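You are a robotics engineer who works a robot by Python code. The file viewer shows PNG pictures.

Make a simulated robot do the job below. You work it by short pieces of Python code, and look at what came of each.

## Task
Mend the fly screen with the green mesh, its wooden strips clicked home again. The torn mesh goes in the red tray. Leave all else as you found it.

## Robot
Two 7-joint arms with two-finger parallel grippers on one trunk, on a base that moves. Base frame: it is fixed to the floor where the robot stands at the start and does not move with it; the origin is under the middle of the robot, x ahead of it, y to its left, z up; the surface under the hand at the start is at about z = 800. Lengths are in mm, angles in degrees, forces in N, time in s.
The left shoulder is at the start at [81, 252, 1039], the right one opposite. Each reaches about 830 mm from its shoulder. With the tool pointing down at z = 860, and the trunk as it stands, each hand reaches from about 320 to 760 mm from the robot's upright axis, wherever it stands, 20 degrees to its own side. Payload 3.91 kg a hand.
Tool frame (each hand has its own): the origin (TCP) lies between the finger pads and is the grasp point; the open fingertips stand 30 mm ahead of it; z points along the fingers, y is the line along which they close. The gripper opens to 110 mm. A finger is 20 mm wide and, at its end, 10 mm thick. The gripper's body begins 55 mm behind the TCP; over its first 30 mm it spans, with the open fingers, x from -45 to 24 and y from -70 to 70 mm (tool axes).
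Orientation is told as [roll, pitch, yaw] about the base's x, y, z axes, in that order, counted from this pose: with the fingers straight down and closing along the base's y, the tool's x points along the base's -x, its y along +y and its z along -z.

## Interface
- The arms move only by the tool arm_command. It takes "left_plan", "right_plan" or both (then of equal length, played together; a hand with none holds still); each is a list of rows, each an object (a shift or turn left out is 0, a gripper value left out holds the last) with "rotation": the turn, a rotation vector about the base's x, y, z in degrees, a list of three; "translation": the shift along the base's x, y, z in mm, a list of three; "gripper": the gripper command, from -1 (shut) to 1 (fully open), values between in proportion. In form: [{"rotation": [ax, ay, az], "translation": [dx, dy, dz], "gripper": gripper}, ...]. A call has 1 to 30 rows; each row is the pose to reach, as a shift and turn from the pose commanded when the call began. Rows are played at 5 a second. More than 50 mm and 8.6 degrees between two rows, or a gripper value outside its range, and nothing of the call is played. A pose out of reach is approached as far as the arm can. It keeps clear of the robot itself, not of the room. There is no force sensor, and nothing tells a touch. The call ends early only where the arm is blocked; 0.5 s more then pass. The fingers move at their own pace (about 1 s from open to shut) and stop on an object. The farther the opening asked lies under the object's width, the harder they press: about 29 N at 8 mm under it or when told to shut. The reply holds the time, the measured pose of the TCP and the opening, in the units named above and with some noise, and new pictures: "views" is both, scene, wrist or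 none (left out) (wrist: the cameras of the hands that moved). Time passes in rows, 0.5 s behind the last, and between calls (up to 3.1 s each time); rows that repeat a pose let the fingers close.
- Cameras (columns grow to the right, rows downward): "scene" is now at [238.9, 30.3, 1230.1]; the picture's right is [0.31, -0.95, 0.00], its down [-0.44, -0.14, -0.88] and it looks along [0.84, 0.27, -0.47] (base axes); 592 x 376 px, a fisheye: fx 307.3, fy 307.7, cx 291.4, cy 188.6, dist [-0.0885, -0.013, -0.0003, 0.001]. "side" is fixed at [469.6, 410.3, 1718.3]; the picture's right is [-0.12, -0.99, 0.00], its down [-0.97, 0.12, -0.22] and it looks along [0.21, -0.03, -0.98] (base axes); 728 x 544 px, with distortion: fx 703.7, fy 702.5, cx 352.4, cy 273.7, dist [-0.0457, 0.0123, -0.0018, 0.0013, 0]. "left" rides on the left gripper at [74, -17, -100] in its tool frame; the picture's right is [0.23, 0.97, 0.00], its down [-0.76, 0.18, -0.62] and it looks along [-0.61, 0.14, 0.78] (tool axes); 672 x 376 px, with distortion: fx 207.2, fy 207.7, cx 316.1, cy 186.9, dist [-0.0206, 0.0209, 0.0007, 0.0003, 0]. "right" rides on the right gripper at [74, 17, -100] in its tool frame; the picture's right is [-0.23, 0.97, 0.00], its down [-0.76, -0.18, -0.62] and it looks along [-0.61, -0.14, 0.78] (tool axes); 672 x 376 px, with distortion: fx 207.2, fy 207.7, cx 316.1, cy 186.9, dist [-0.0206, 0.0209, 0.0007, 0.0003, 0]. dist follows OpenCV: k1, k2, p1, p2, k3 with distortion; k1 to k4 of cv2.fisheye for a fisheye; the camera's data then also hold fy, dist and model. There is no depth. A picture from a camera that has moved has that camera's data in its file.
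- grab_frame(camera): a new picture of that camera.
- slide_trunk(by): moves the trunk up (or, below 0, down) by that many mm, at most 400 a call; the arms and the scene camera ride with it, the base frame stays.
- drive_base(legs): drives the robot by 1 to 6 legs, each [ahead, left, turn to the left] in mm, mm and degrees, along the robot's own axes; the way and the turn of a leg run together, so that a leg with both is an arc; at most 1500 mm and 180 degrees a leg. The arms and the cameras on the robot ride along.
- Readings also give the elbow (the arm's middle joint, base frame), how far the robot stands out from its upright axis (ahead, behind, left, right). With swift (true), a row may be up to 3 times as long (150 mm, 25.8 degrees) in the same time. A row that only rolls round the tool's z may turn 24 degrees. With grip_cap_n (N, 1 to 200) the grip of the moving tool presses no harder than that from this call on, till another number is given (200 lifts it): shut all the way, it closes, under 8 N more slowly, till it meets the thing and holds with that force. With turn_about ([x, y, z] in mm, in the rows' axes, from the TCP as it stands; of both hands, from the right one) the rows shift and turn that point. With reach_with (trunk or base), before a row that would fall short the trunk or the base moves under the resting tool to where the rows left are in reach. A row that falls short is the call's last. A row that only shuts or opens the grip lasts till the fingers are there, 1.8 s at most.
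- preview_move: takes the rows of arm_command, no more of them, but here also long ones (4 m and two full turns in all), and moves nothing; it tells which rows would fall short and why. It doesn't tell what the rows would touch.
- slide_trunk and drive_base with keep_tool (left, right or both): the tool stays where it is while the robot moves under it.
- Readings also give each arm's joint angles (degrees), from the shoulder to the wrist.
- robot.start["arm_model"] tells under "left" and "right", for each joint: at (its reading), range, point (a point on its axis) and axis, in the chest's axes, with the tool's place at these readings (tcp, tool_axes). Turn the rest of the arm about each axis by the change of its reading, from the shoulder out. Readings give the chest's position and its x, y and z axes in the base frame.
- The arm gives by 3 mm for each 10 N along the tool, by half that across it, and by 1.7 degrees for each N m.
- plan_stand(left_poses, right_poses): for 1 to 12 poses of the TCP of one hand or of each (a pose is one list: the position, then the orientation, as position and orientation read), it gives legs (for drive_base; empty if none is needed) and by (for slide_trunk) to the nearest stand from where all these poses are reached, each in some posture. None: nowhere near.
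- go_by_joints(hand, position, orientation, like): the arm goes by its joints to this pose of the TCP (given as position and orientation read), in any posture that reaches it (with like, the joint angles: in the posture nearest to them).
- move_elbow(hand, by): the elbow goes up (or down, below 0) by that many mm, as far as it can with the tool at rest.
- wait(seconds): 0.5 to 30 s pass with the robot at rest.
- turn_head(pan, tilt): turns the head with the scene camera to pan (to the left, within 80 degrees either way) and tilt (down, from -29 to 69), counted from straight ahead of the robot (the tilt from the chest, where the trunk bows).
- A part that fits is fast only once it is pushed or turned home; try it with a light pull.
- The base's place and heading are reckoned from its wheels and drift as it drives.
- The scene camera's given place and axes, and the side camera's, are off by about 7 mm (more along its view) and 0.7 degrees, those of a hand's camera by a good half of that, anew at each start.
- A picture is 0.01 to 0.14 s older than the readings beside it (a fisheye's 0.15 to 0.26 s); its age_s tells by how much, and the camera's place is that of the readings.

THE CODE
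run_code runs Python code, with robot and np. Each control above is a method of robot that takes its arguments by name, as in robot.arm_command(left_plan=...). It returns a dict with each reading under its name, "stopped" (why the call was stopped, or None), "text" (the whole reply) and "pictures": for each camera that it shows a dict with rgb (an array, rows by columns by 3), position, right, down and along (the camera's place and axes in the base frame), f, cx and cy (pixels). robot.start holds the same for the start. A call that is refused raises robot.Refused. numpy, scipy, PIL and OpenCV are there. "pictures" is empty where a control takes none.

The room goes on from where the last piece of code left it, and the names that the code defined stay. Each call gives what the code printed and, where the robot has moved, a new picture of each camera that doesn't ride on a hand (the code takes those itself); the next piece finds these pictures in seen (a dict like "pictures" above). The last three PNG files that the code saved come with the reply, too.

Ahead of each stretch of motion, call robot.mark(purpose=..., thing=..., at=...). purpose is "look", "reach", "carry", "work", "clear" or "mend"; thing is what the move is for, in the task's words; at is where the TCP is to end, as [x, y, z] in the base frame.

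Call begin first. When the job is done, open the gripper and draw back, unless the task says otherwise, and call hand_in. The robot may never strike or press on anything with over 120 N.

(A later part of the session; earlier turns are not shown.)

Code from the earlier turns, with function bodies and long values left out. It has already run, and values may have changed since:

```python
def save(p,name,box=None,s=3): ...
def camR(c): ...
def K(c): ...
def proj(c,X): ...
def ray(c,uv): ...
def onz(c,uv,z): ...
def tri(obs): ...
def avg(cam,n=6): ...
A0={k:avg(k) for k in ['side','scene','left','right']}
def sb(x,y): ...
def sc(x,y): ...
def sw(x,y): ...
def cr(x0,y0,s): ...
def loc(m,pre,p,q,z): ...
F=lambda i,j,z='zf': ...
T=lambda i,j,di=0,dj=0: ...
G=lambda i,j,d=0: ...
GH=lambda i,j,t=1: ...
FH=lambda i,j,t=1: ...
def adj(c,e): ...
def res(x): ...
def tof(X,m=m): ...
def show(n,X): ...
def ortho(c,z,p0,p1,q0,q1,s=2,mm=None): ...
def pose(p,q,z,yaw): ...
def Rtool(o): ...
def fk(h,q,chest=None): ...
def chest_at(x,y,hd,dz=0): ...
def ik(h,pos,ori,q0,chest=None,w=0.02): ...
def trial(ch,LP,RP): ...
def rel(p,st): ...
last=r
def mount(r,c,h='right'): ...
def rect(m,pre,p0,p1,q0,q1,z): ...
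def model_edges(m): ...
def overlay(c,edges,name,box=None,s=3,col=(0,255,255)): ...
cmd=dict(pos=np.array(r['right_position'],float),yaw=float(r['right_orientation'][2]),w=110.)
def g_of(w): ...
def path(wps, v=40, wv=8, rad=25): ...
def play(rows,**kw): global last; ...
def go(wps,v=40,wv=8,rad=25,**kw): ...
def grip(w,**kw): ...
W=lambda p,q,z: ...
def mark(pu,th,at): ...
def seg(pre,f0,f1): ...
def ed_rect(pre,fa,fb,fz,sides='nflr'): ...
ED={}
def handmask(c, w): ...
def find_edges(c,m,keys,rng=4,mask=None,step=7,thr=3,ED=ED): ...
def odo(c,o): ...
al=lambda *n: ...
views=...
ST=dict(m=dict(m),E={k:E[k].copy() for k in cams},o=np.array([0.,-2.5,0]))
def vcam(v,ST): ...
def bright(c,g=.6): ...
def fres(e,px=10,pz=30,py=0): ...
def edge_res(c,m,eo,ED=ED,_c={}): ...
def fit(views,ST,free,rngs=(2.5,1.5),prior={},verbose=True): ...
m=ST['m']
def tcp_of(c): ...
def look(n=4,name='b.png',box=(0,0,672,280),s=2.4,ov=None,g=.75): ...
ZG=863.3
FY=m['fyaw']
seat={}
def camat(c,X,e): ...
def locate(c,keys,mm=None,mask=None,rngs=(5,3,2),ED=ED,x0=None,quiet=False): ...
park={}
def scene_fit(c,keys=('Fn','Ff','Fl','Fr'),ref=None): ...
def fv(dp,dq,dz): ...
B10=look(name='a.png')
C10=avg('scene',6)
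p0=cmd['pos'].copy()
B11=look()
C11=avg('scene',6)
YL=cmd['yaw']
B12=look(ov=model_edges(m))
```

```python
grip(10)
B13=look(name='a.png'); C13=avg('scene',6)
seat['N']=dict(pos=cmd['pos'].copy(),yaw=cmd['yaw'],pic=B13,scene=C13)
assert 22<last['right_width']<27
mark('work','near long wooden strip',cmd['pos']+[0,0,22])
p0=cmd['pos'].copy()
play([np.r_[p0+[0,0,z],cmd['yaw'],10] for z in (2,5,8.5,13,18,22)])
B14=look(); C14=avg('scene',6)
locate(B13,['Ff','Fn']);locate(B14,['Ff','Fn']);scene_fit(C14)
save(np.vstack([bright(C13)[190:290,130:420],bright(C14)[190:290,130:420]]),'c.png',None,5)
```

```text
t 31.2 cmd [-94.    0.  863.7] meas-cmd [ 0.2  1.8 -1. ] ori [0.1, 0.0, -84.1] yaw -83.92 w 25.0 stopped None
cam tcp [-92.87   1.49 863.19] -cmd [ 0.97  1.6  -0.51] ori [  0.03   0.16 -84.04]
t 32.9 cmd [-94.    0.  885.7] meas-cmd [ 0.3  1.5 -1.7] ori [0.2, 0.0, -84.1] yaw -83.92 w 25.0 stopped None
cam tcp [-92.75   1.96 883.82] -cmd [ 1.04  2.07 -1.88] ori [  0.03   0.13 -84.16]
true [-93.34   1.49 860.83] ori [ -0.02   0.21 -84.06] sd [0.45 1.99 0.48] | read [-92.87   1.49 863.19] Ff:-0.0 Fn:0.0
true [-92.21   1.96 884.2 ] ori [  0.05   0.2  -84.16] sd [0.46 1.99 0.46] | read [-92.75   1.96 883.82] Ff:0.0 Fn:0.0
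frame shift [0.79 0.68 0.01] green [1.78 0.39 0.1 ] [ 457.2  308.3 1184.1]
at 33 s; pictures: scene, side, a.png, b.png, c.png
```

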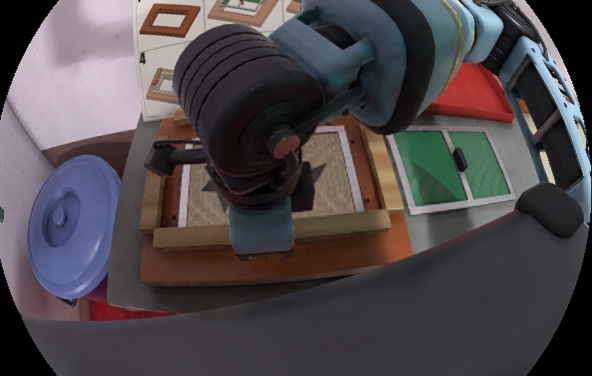

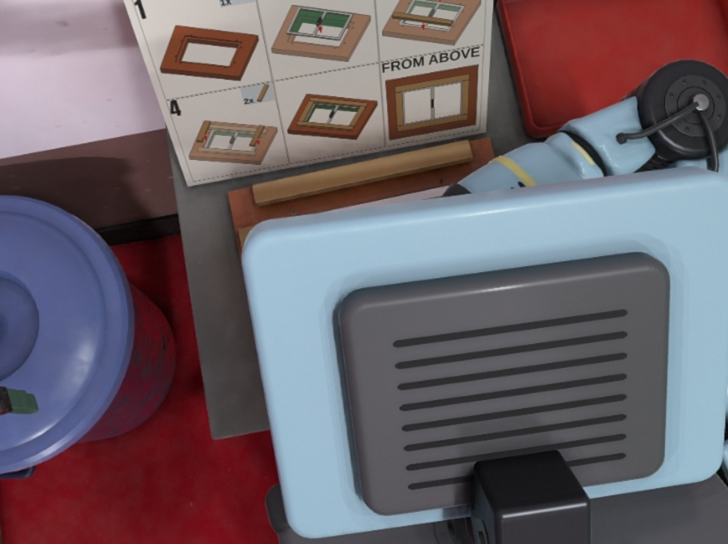

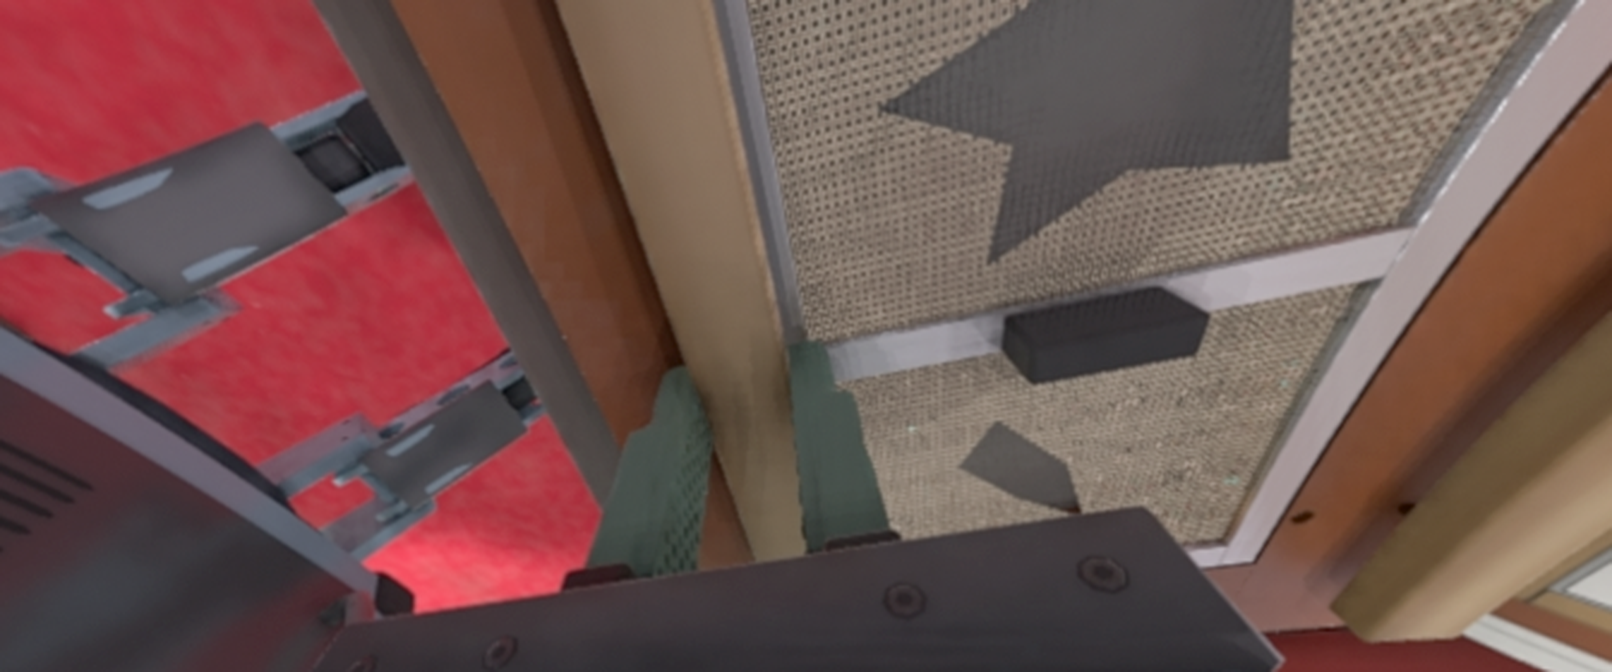

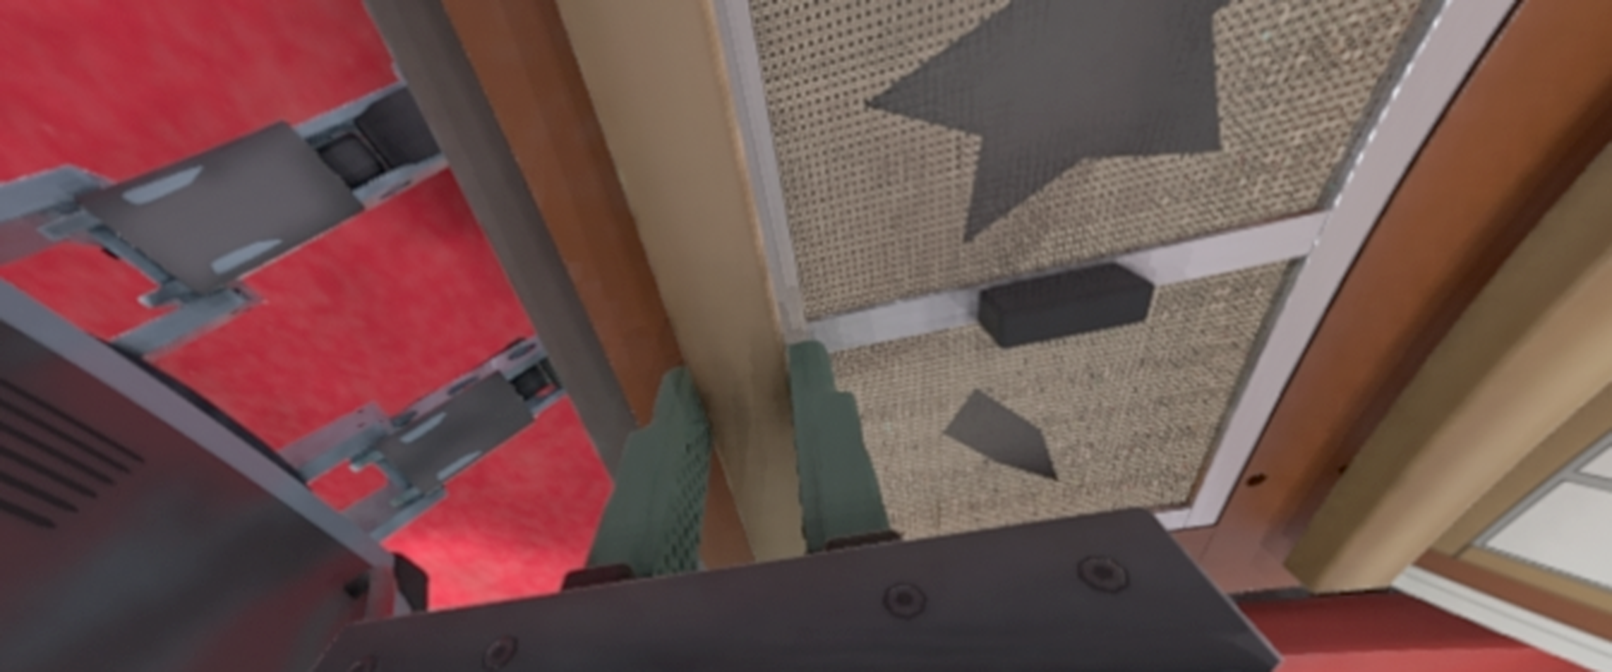

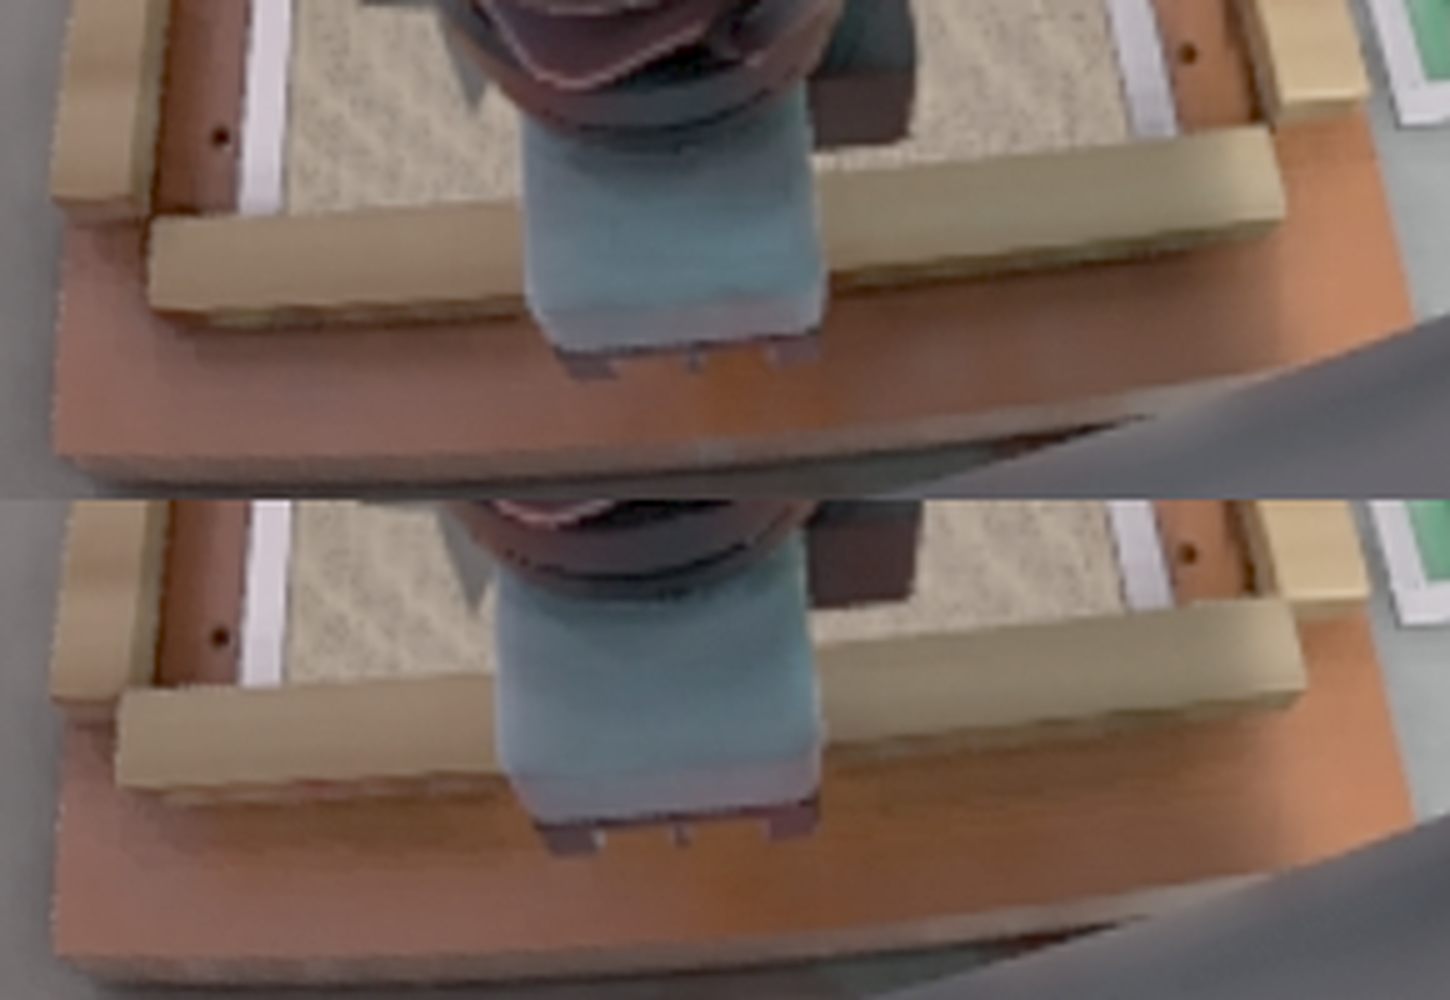

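```python
mark('carry','near long wooden strip',W(-119,0,873))
go([(W(-120.5,0,885),cmd['yaw'],10),(W(-120.5,0,873),cmd['yaw'],10)],v=14,rad=9)
park['N']=dict(pos=cmd['pos'].copy(),yaw=cmd['yaw'],pic=look(name='a.png'),scene=avg('scene',6))
locate(park['N']['pic'],['Ff','Fn'])
```

```text
t 34.1 cmd [-120.5    0.   873. ] meas-cmd [0.2 0.6 0.5] ori [0.3, 0.0, -84.1] yaw -83.92 w 25.0 stopped None
cam tcp [-119.98    0.61  872.66] -cmd [ 0.45  0.66 -0.34] ori [  0.18   0.07 -84.01]
true [-120.3     0.61  872.75] ori [  0.18   0.07 -83.98] sd [0.62 1.99 1.92] | read [-119.98    0.61  872.66] Fn:-0.0
at 34 s; pictures: scene, side, a.png
```

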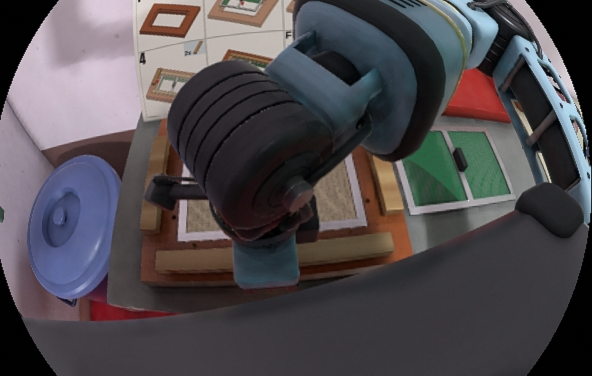

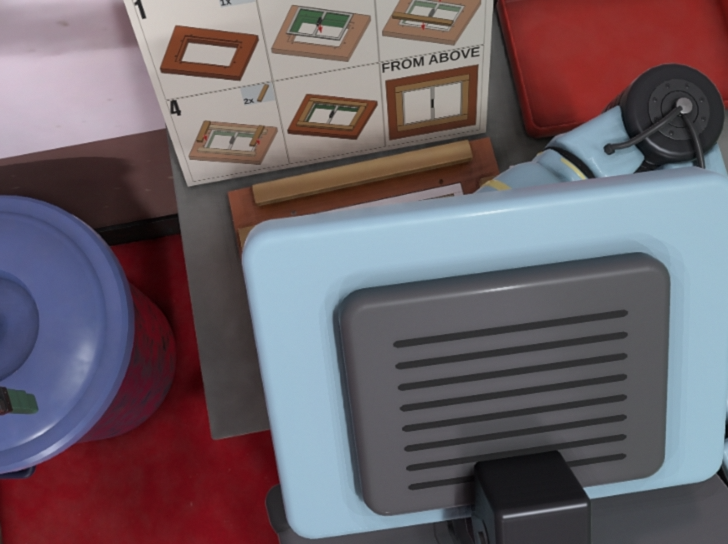

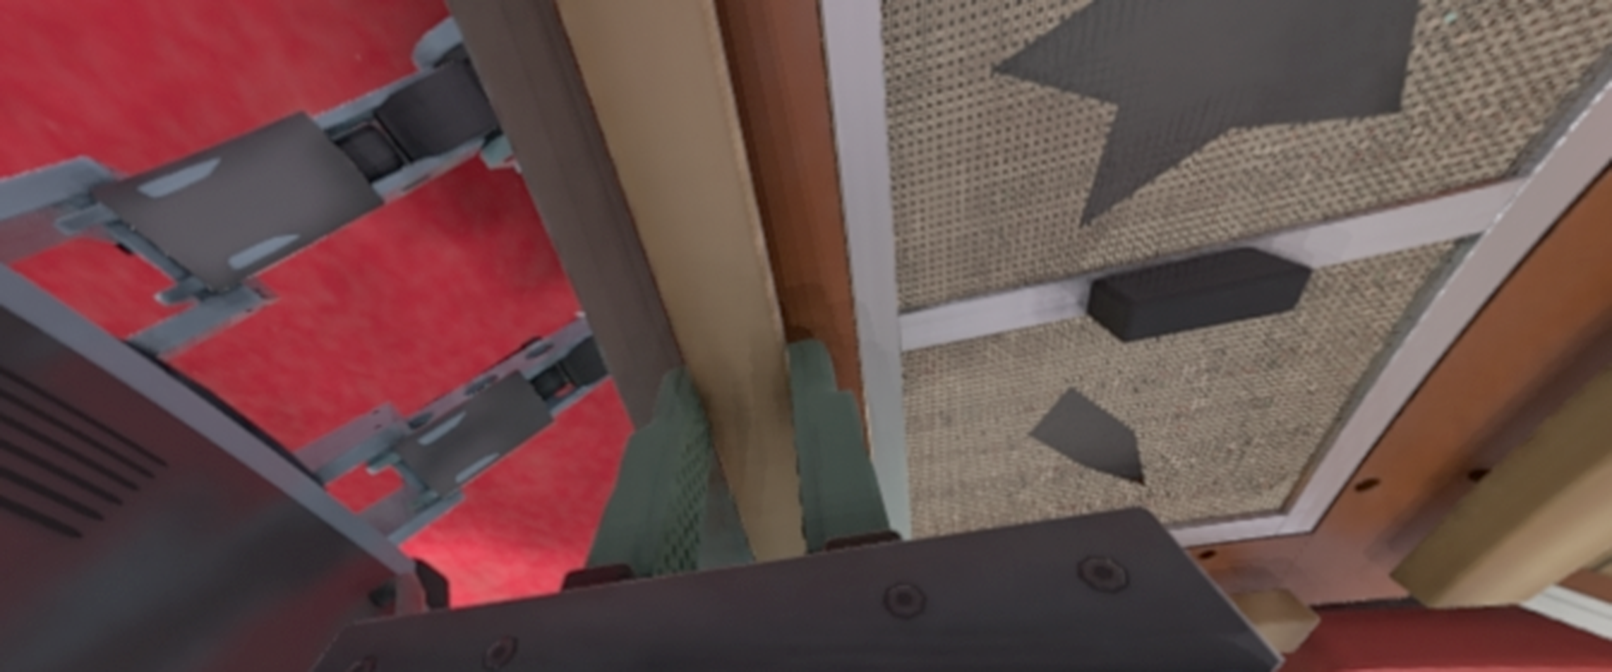

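```python
mark('clear','near long wooden strip',W(-119,0,903))
grip(44)
park['N']['open']=look(name='a.png')
mark('reach','torn mesh',W(0,0,865))
go([(W(-120.5,0,903),YL,44),(W(-112,0,905),YL+4,44),(W(-2,-.5,900),FY,36),(W(-2,-.5,865.3),FY,36)],v=45,wv=8.2,rad=18)
B15=look(ov=model_edges(m))
locate(B15,['Ff','Fl','Fr','Gif','Gin','Gil','Gir'])
```

```text
t 34.8 cmd [-120.5    0.   873. ] meas-cmd [-0.5  0.9 -2.8] ori [0.3, 0.0, -84.1] yaw -83.92 w 44.3 stopped None
cam tcp [-119.57    0.58  871.53] -cmd [ 0.86  0.67 -1.47] ori [  0.18   0.02 -84.01]
t 38.7 cmd [ -2.   -0.5 865.3] meas-cmd [ 1.9  0.8 -1.8] ori [0.0, 0.2, 5.8] yaw 5.83 w 36.9 stopped None
cam tcp [  0.06   2.59 862.3 ] -cmd [ 1.73  3.28 -3.  ] ori [0.   0.31 5.98]
true [  1.03   4.62 862.66] ori [-0.02  0.43  5.96] sd [0.95 0.56 0.12] | read [  0.06   2.59 862.3 ] Fl:0.0 Fr:-0.0 Gif:0.1
at 39 s; pictures: scene, side, a.png, b.png
```

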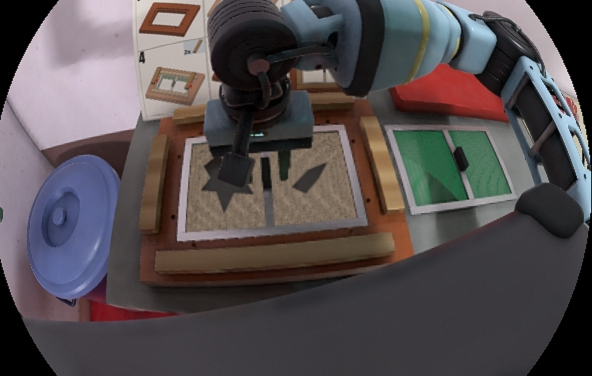

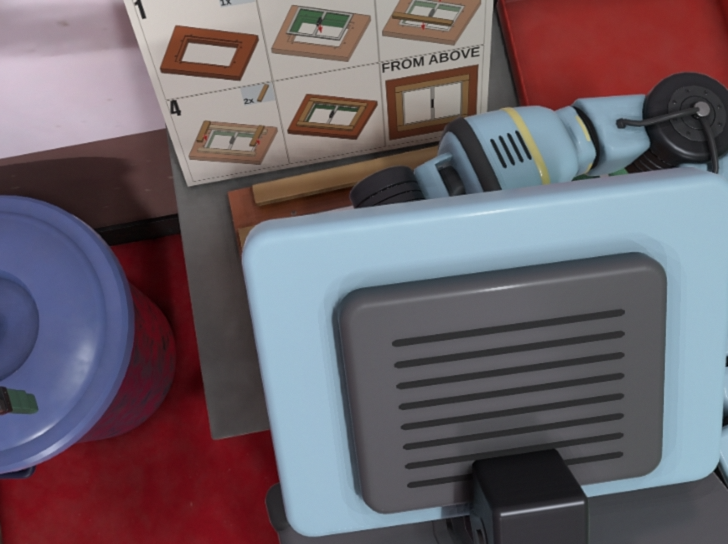

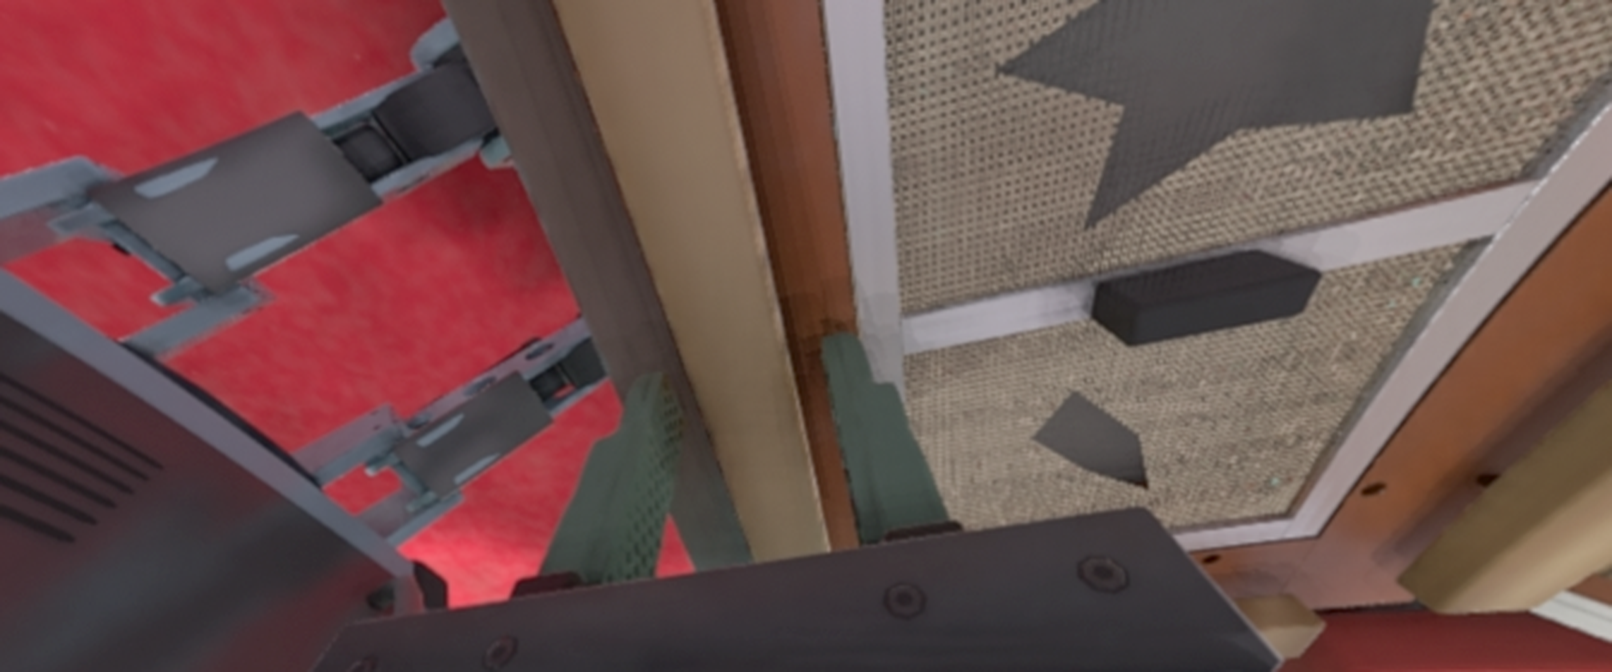

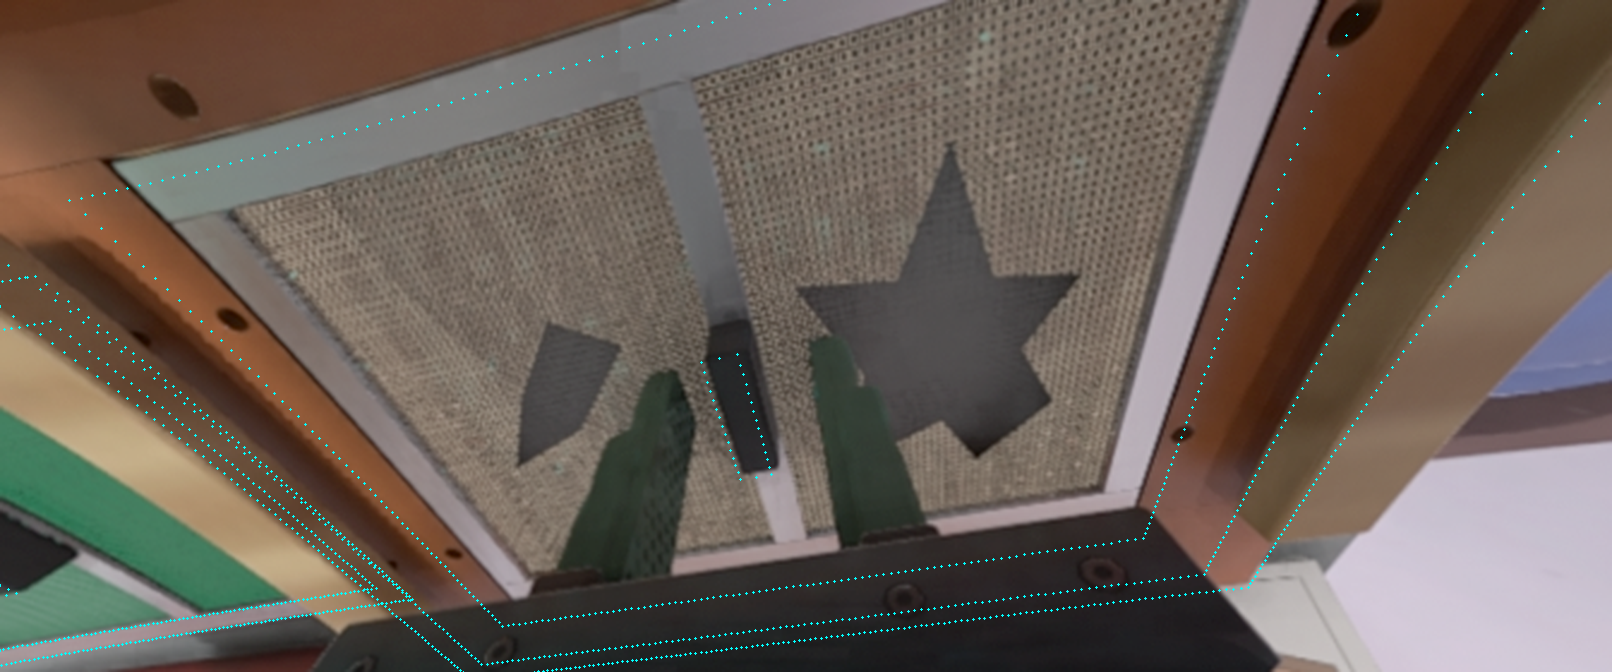

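```python
m.update(mx=m['fx'],my=m['fy'],myaw=m['fyaw'],hq=132.,hp=49.5,lp=92.,lq=100.)
for nm,args in dict(Mo=('m',lambda m:m['ga'],lambda m:m['gb'],lambda m:m['zm']),Mi=('m',lambda m:m['ga']-m['gw'],lambda m:m['gb']-m['gw'],lambda m:m['zm'])).items():
    for s,f in ed_rect(*args).items(): ED[nm+s]=f
for pre,P_,z in(('m','M','zm'),('g','G','zg')):
    for s,sg_ in(('l',1),('r',-1)):
        ED[P_+'b'+s+'n']=lambda m,pre=pre,sg_=sg_,z=z:[loc(m,pre,p,sg_*m['bw'],m[z]) for p in(-72,-24)]
        ED[P_+'b'+s+'f']=lambda m,pre=pre,sg_=sg_,z=z:[loc(m,pre,p,sg_*m['bw'],m[z]) for p in(34,72)]
m['bw']=6.
s24=cr(0,0,2.4)
cb=camat(B15,B15['X'],B15['ori'])
print(tof(onz(cb,[s24(174,96),s24(233,320),s24(453,552),s24(1353,24),s24(1183,433)],m['zf'])))
print(tof(onz(cb,[s24(113,162),s24(230,212),s24(637,95),s24(692,80),s24(1103,489),s24(778,543),s24(806,539)],m['zf'])))
locate(B15,['Mon','Mol','Mor','Min','Mil','Mir','Mbln','Mbrn','Mblf','Mbrf'])
cb=camat(B15,B15['fit'][:3],B15['fit'][3:])
print(tof(onz(cb,[s24(174,96),s24(233,320),s24(453,552),s24(1353,24),s24(1183,433)],m['zf'])))
cb['rgb']=bright(B15)
overlay(cb,[ED[k](m) for k in ED if k[0]=='M'],'b.png',(0,0,600,260),2.7)
```

```text
[[ -92.19  -97.67  831.39]
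 [ -50.35 -129.82  831.39]
 [  47.72 -129.67  831.39]
 [ -49.93  131.53  831.39]
 [  48.1   131.27  831.39]]
[[ -85.05 -121.33  831.39]
 [ -72.5  -106.82  831.39]
 [ -72.87   -4.73  831.39]
 [ -72.66    7.28  831.39]
 [  68.26  111.39  831.39]
 [  70.56   -4.32  831.39]
 [  70.7     6.49  831.39]]
true [  0.24   1.4  863.99] ori [0.01 0.29 5.96] sd [0.1  0.18 0.1 ] | read [  0.06   2.59 862.3 ] Mon:-1.1 Mol:-0.1 Mor:0.0 Min:0.2 Mil:0.0 Mir:-0.0 Mbln:0.5 Mbrn:-0.2 Mblf:0.1 Mbrf:-0.2
[[ -92.28 -100.36  831.39]
 [ -49.91 -132.96  831.39]
 [  49.47 -132.89  831.39]
 [ -49.38  131.82  831.39]
 [  49.99  131.55  831.39]]
at 39 s; pictures: b.png
```

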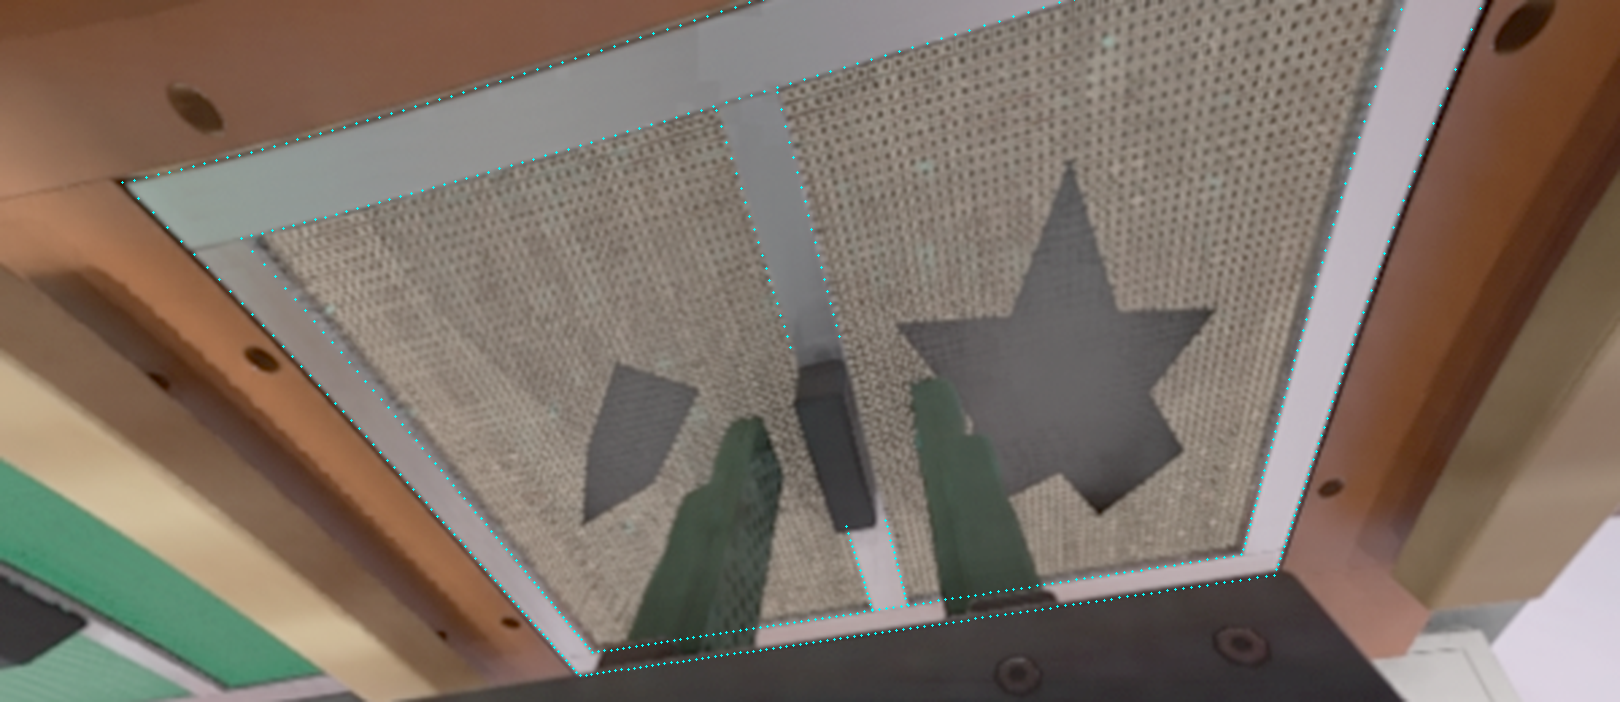

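```python
x=cmd['pos']+fv(0,-1.3,0)
play([np.r_[x,FY,24],np.r_[x,FY,0],np.r_[x,FY,0]])
B16=look(name='a.png'); C16=avg('scene',6)
MK=['Mon','Mol','Mor','Min','Mil','Mir','Mbln','Mbrn','Mblf','Mbrf']
locate(B16,MK)
seat['M']=dict(pos=cmd['pos'].copy(),yaw=cmd['yaw'],pic=B16,scene=C16)
assert 6<last['right_width']<13
mark('carry','torn mesh',W(243,-413,842))
p0=cmd['pos'].copy()
play([np.r_[p0+[0,0,z],cmd['yaw'],0] for z in (2,6,13,24,37,48)])
B17=look(); C17=avg('scene',6); scene_fit(C17)
save(bright(C17)[85:300,130:420],'c.png',None,5)
```

```text
t 39.5 cmd [ -2.   -1.8 865.3] meas-cmd [ 2.3  1.7 -2.7] ori [0.0, 0.2, 5.8] yaw 5.83 w 11.4 stopped None
cam tcp [  0.67   0.23 862.61] -cmd [ 2.45  2.29 -2.69] ori [0.1  0.2  5.85]
true [  0.4    0.34 863.92] ori [0.03 0.25 5.88] sd [0.1  0.22 0.1 ] | read [  0.67   0.23 862.61] Mon:-0.9 Mol:0.0 Mor:0.1 Min:0.4 Mil:-0.0 Mir:-0.1 Mbln:-0.2 Mbrn:-0.1
t 41.1 cmd [ -2.   -1.8 913.3] meas-cmd [ 0.4 -0.1 -2.5] ori [0.0, 0.2, 5.8] yaw 5.83 w 11.4 stopped None
cam tcp [  0.86  -0.87 911.4 ] -cmd [ 2.75  1.22 -1.9 ] ori [0.07 0.22 5.99]
frame shift [0.99 0.48 0.04] green [1.77 0.29 0.07] [ 458.   308.5 1180.9]
at 41 s; pictures: scene, side, a.png, b.png, c.png
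```

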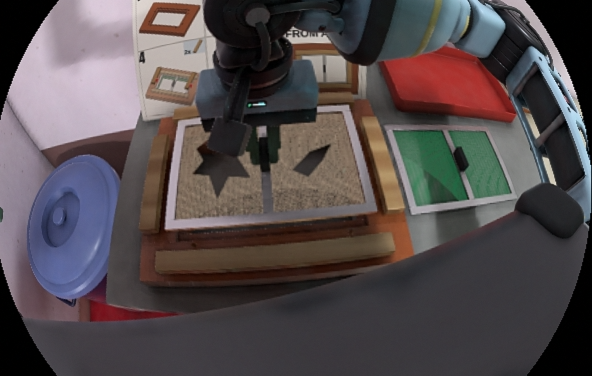

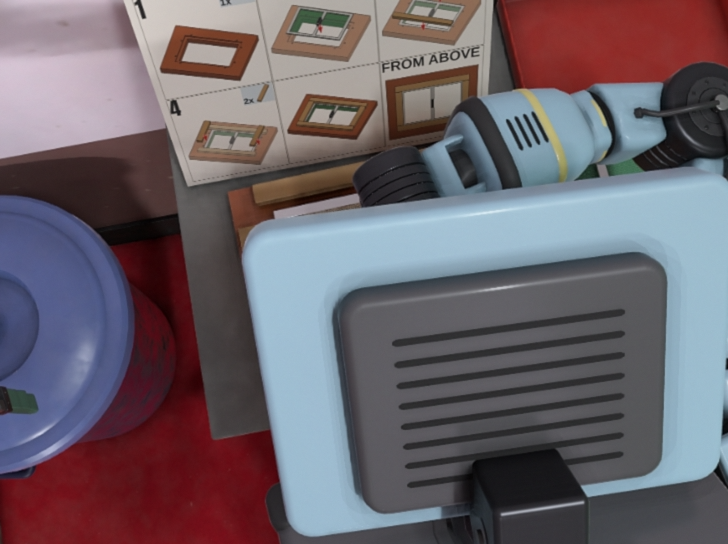

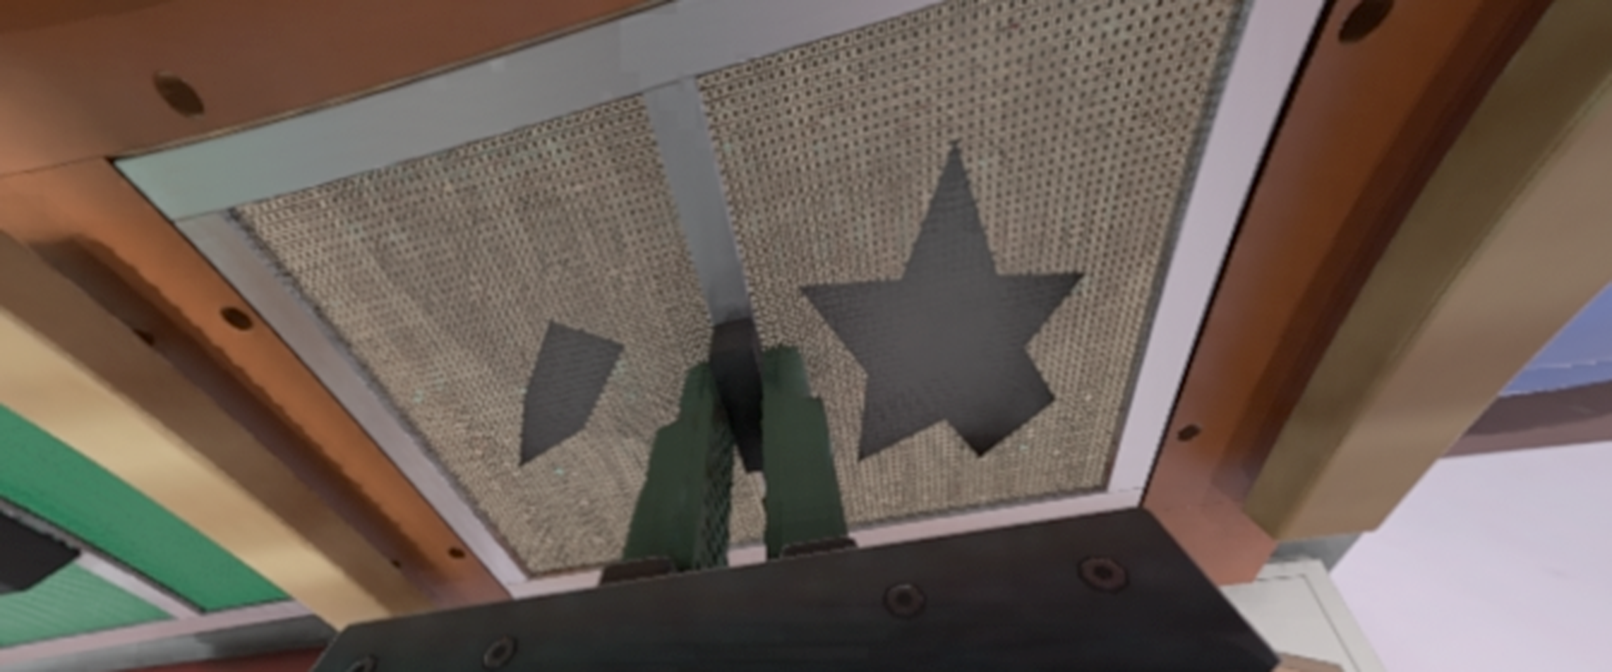

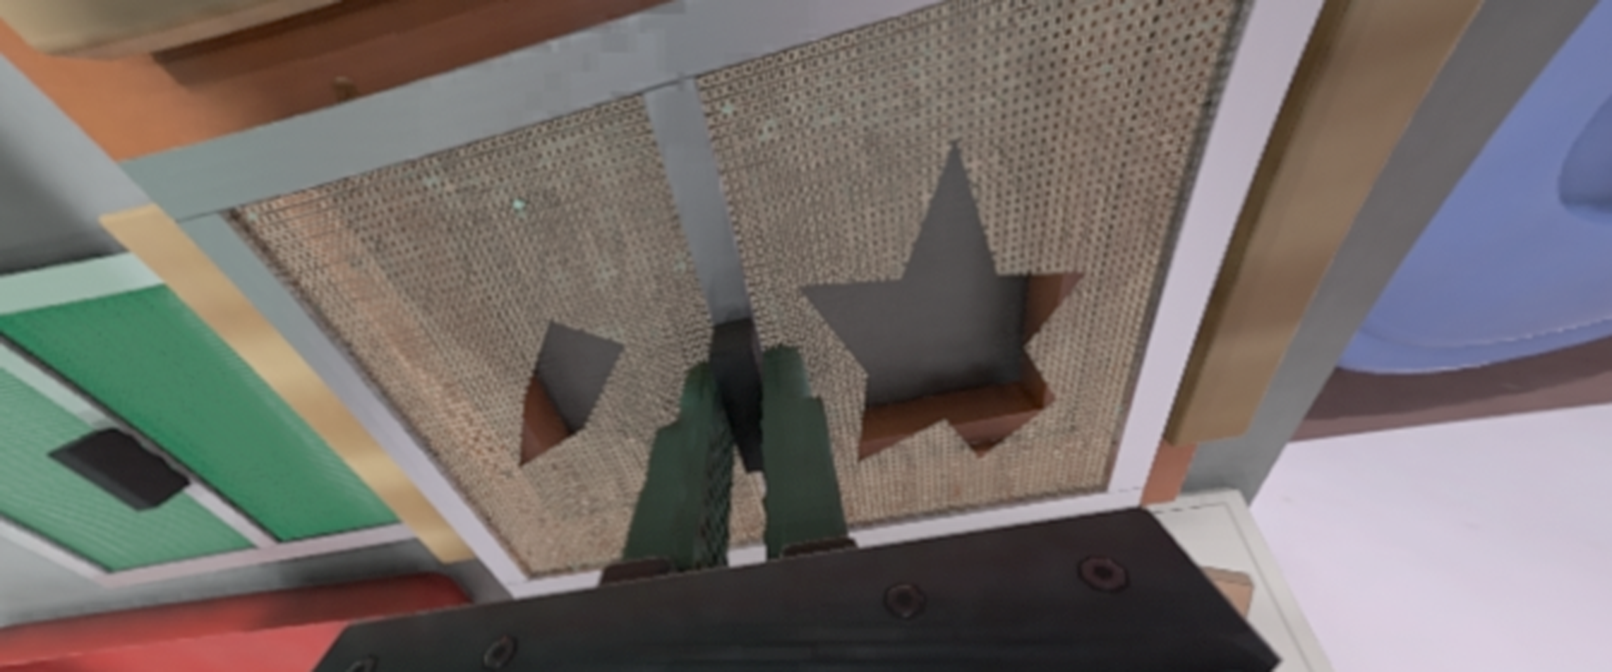

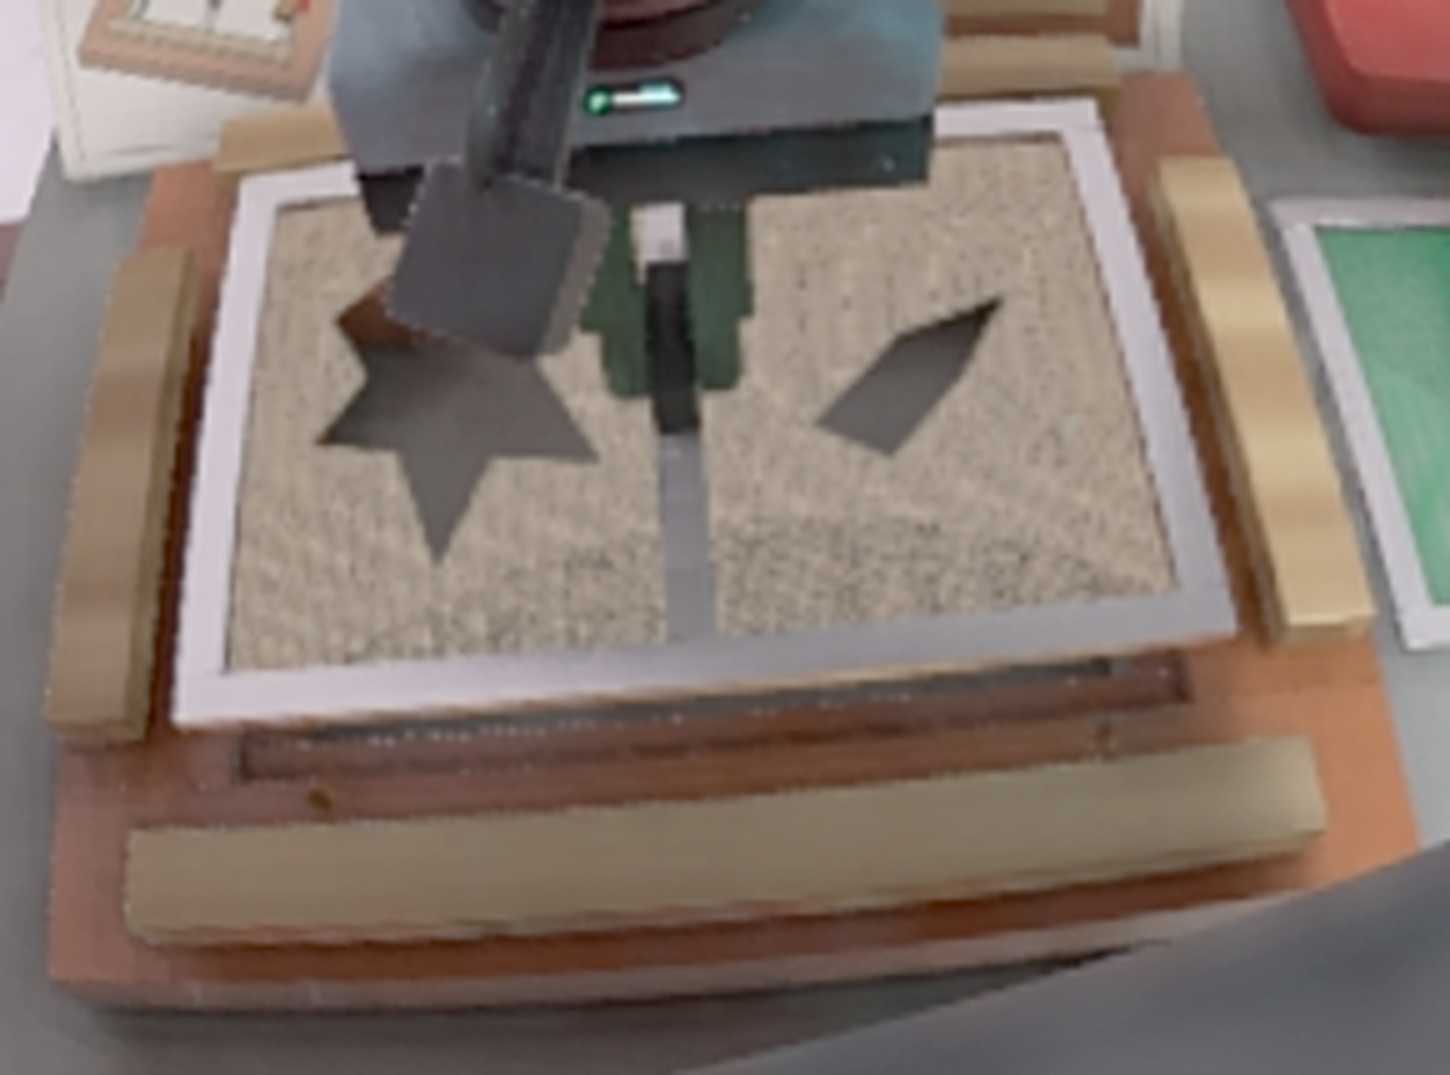

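```python
S17=avg('side',4)
ct=adj(C11,ST['E']['scene']+views[3]['e']); ct['rgb']=bright(C11)
m.update(tx=W(243,-413,0)[0],ty=W(243,-413,0)[1],tyaw=FY-2.2)
tr=lambda m,a=110,b=165,z=832:rect(m,'t',-a,a,-b,b,z)
overlay(ct,tr(m),'a.png',(350,10,560,150),7)
cs=odo(adj(A0['side'],ST['E']['side']),ST['o'])
overlay(cs,tr(m),'b.png',(480,0,728,160),6)
cs0=odo(adj(A0['scene'],ST['E']['scene']),ST['o'])
overlay(cs0,tr(m),'c.png',(310,165,490,260),8)
```

```text
at 41 s; pictures: a.png, b.png, c.png
```

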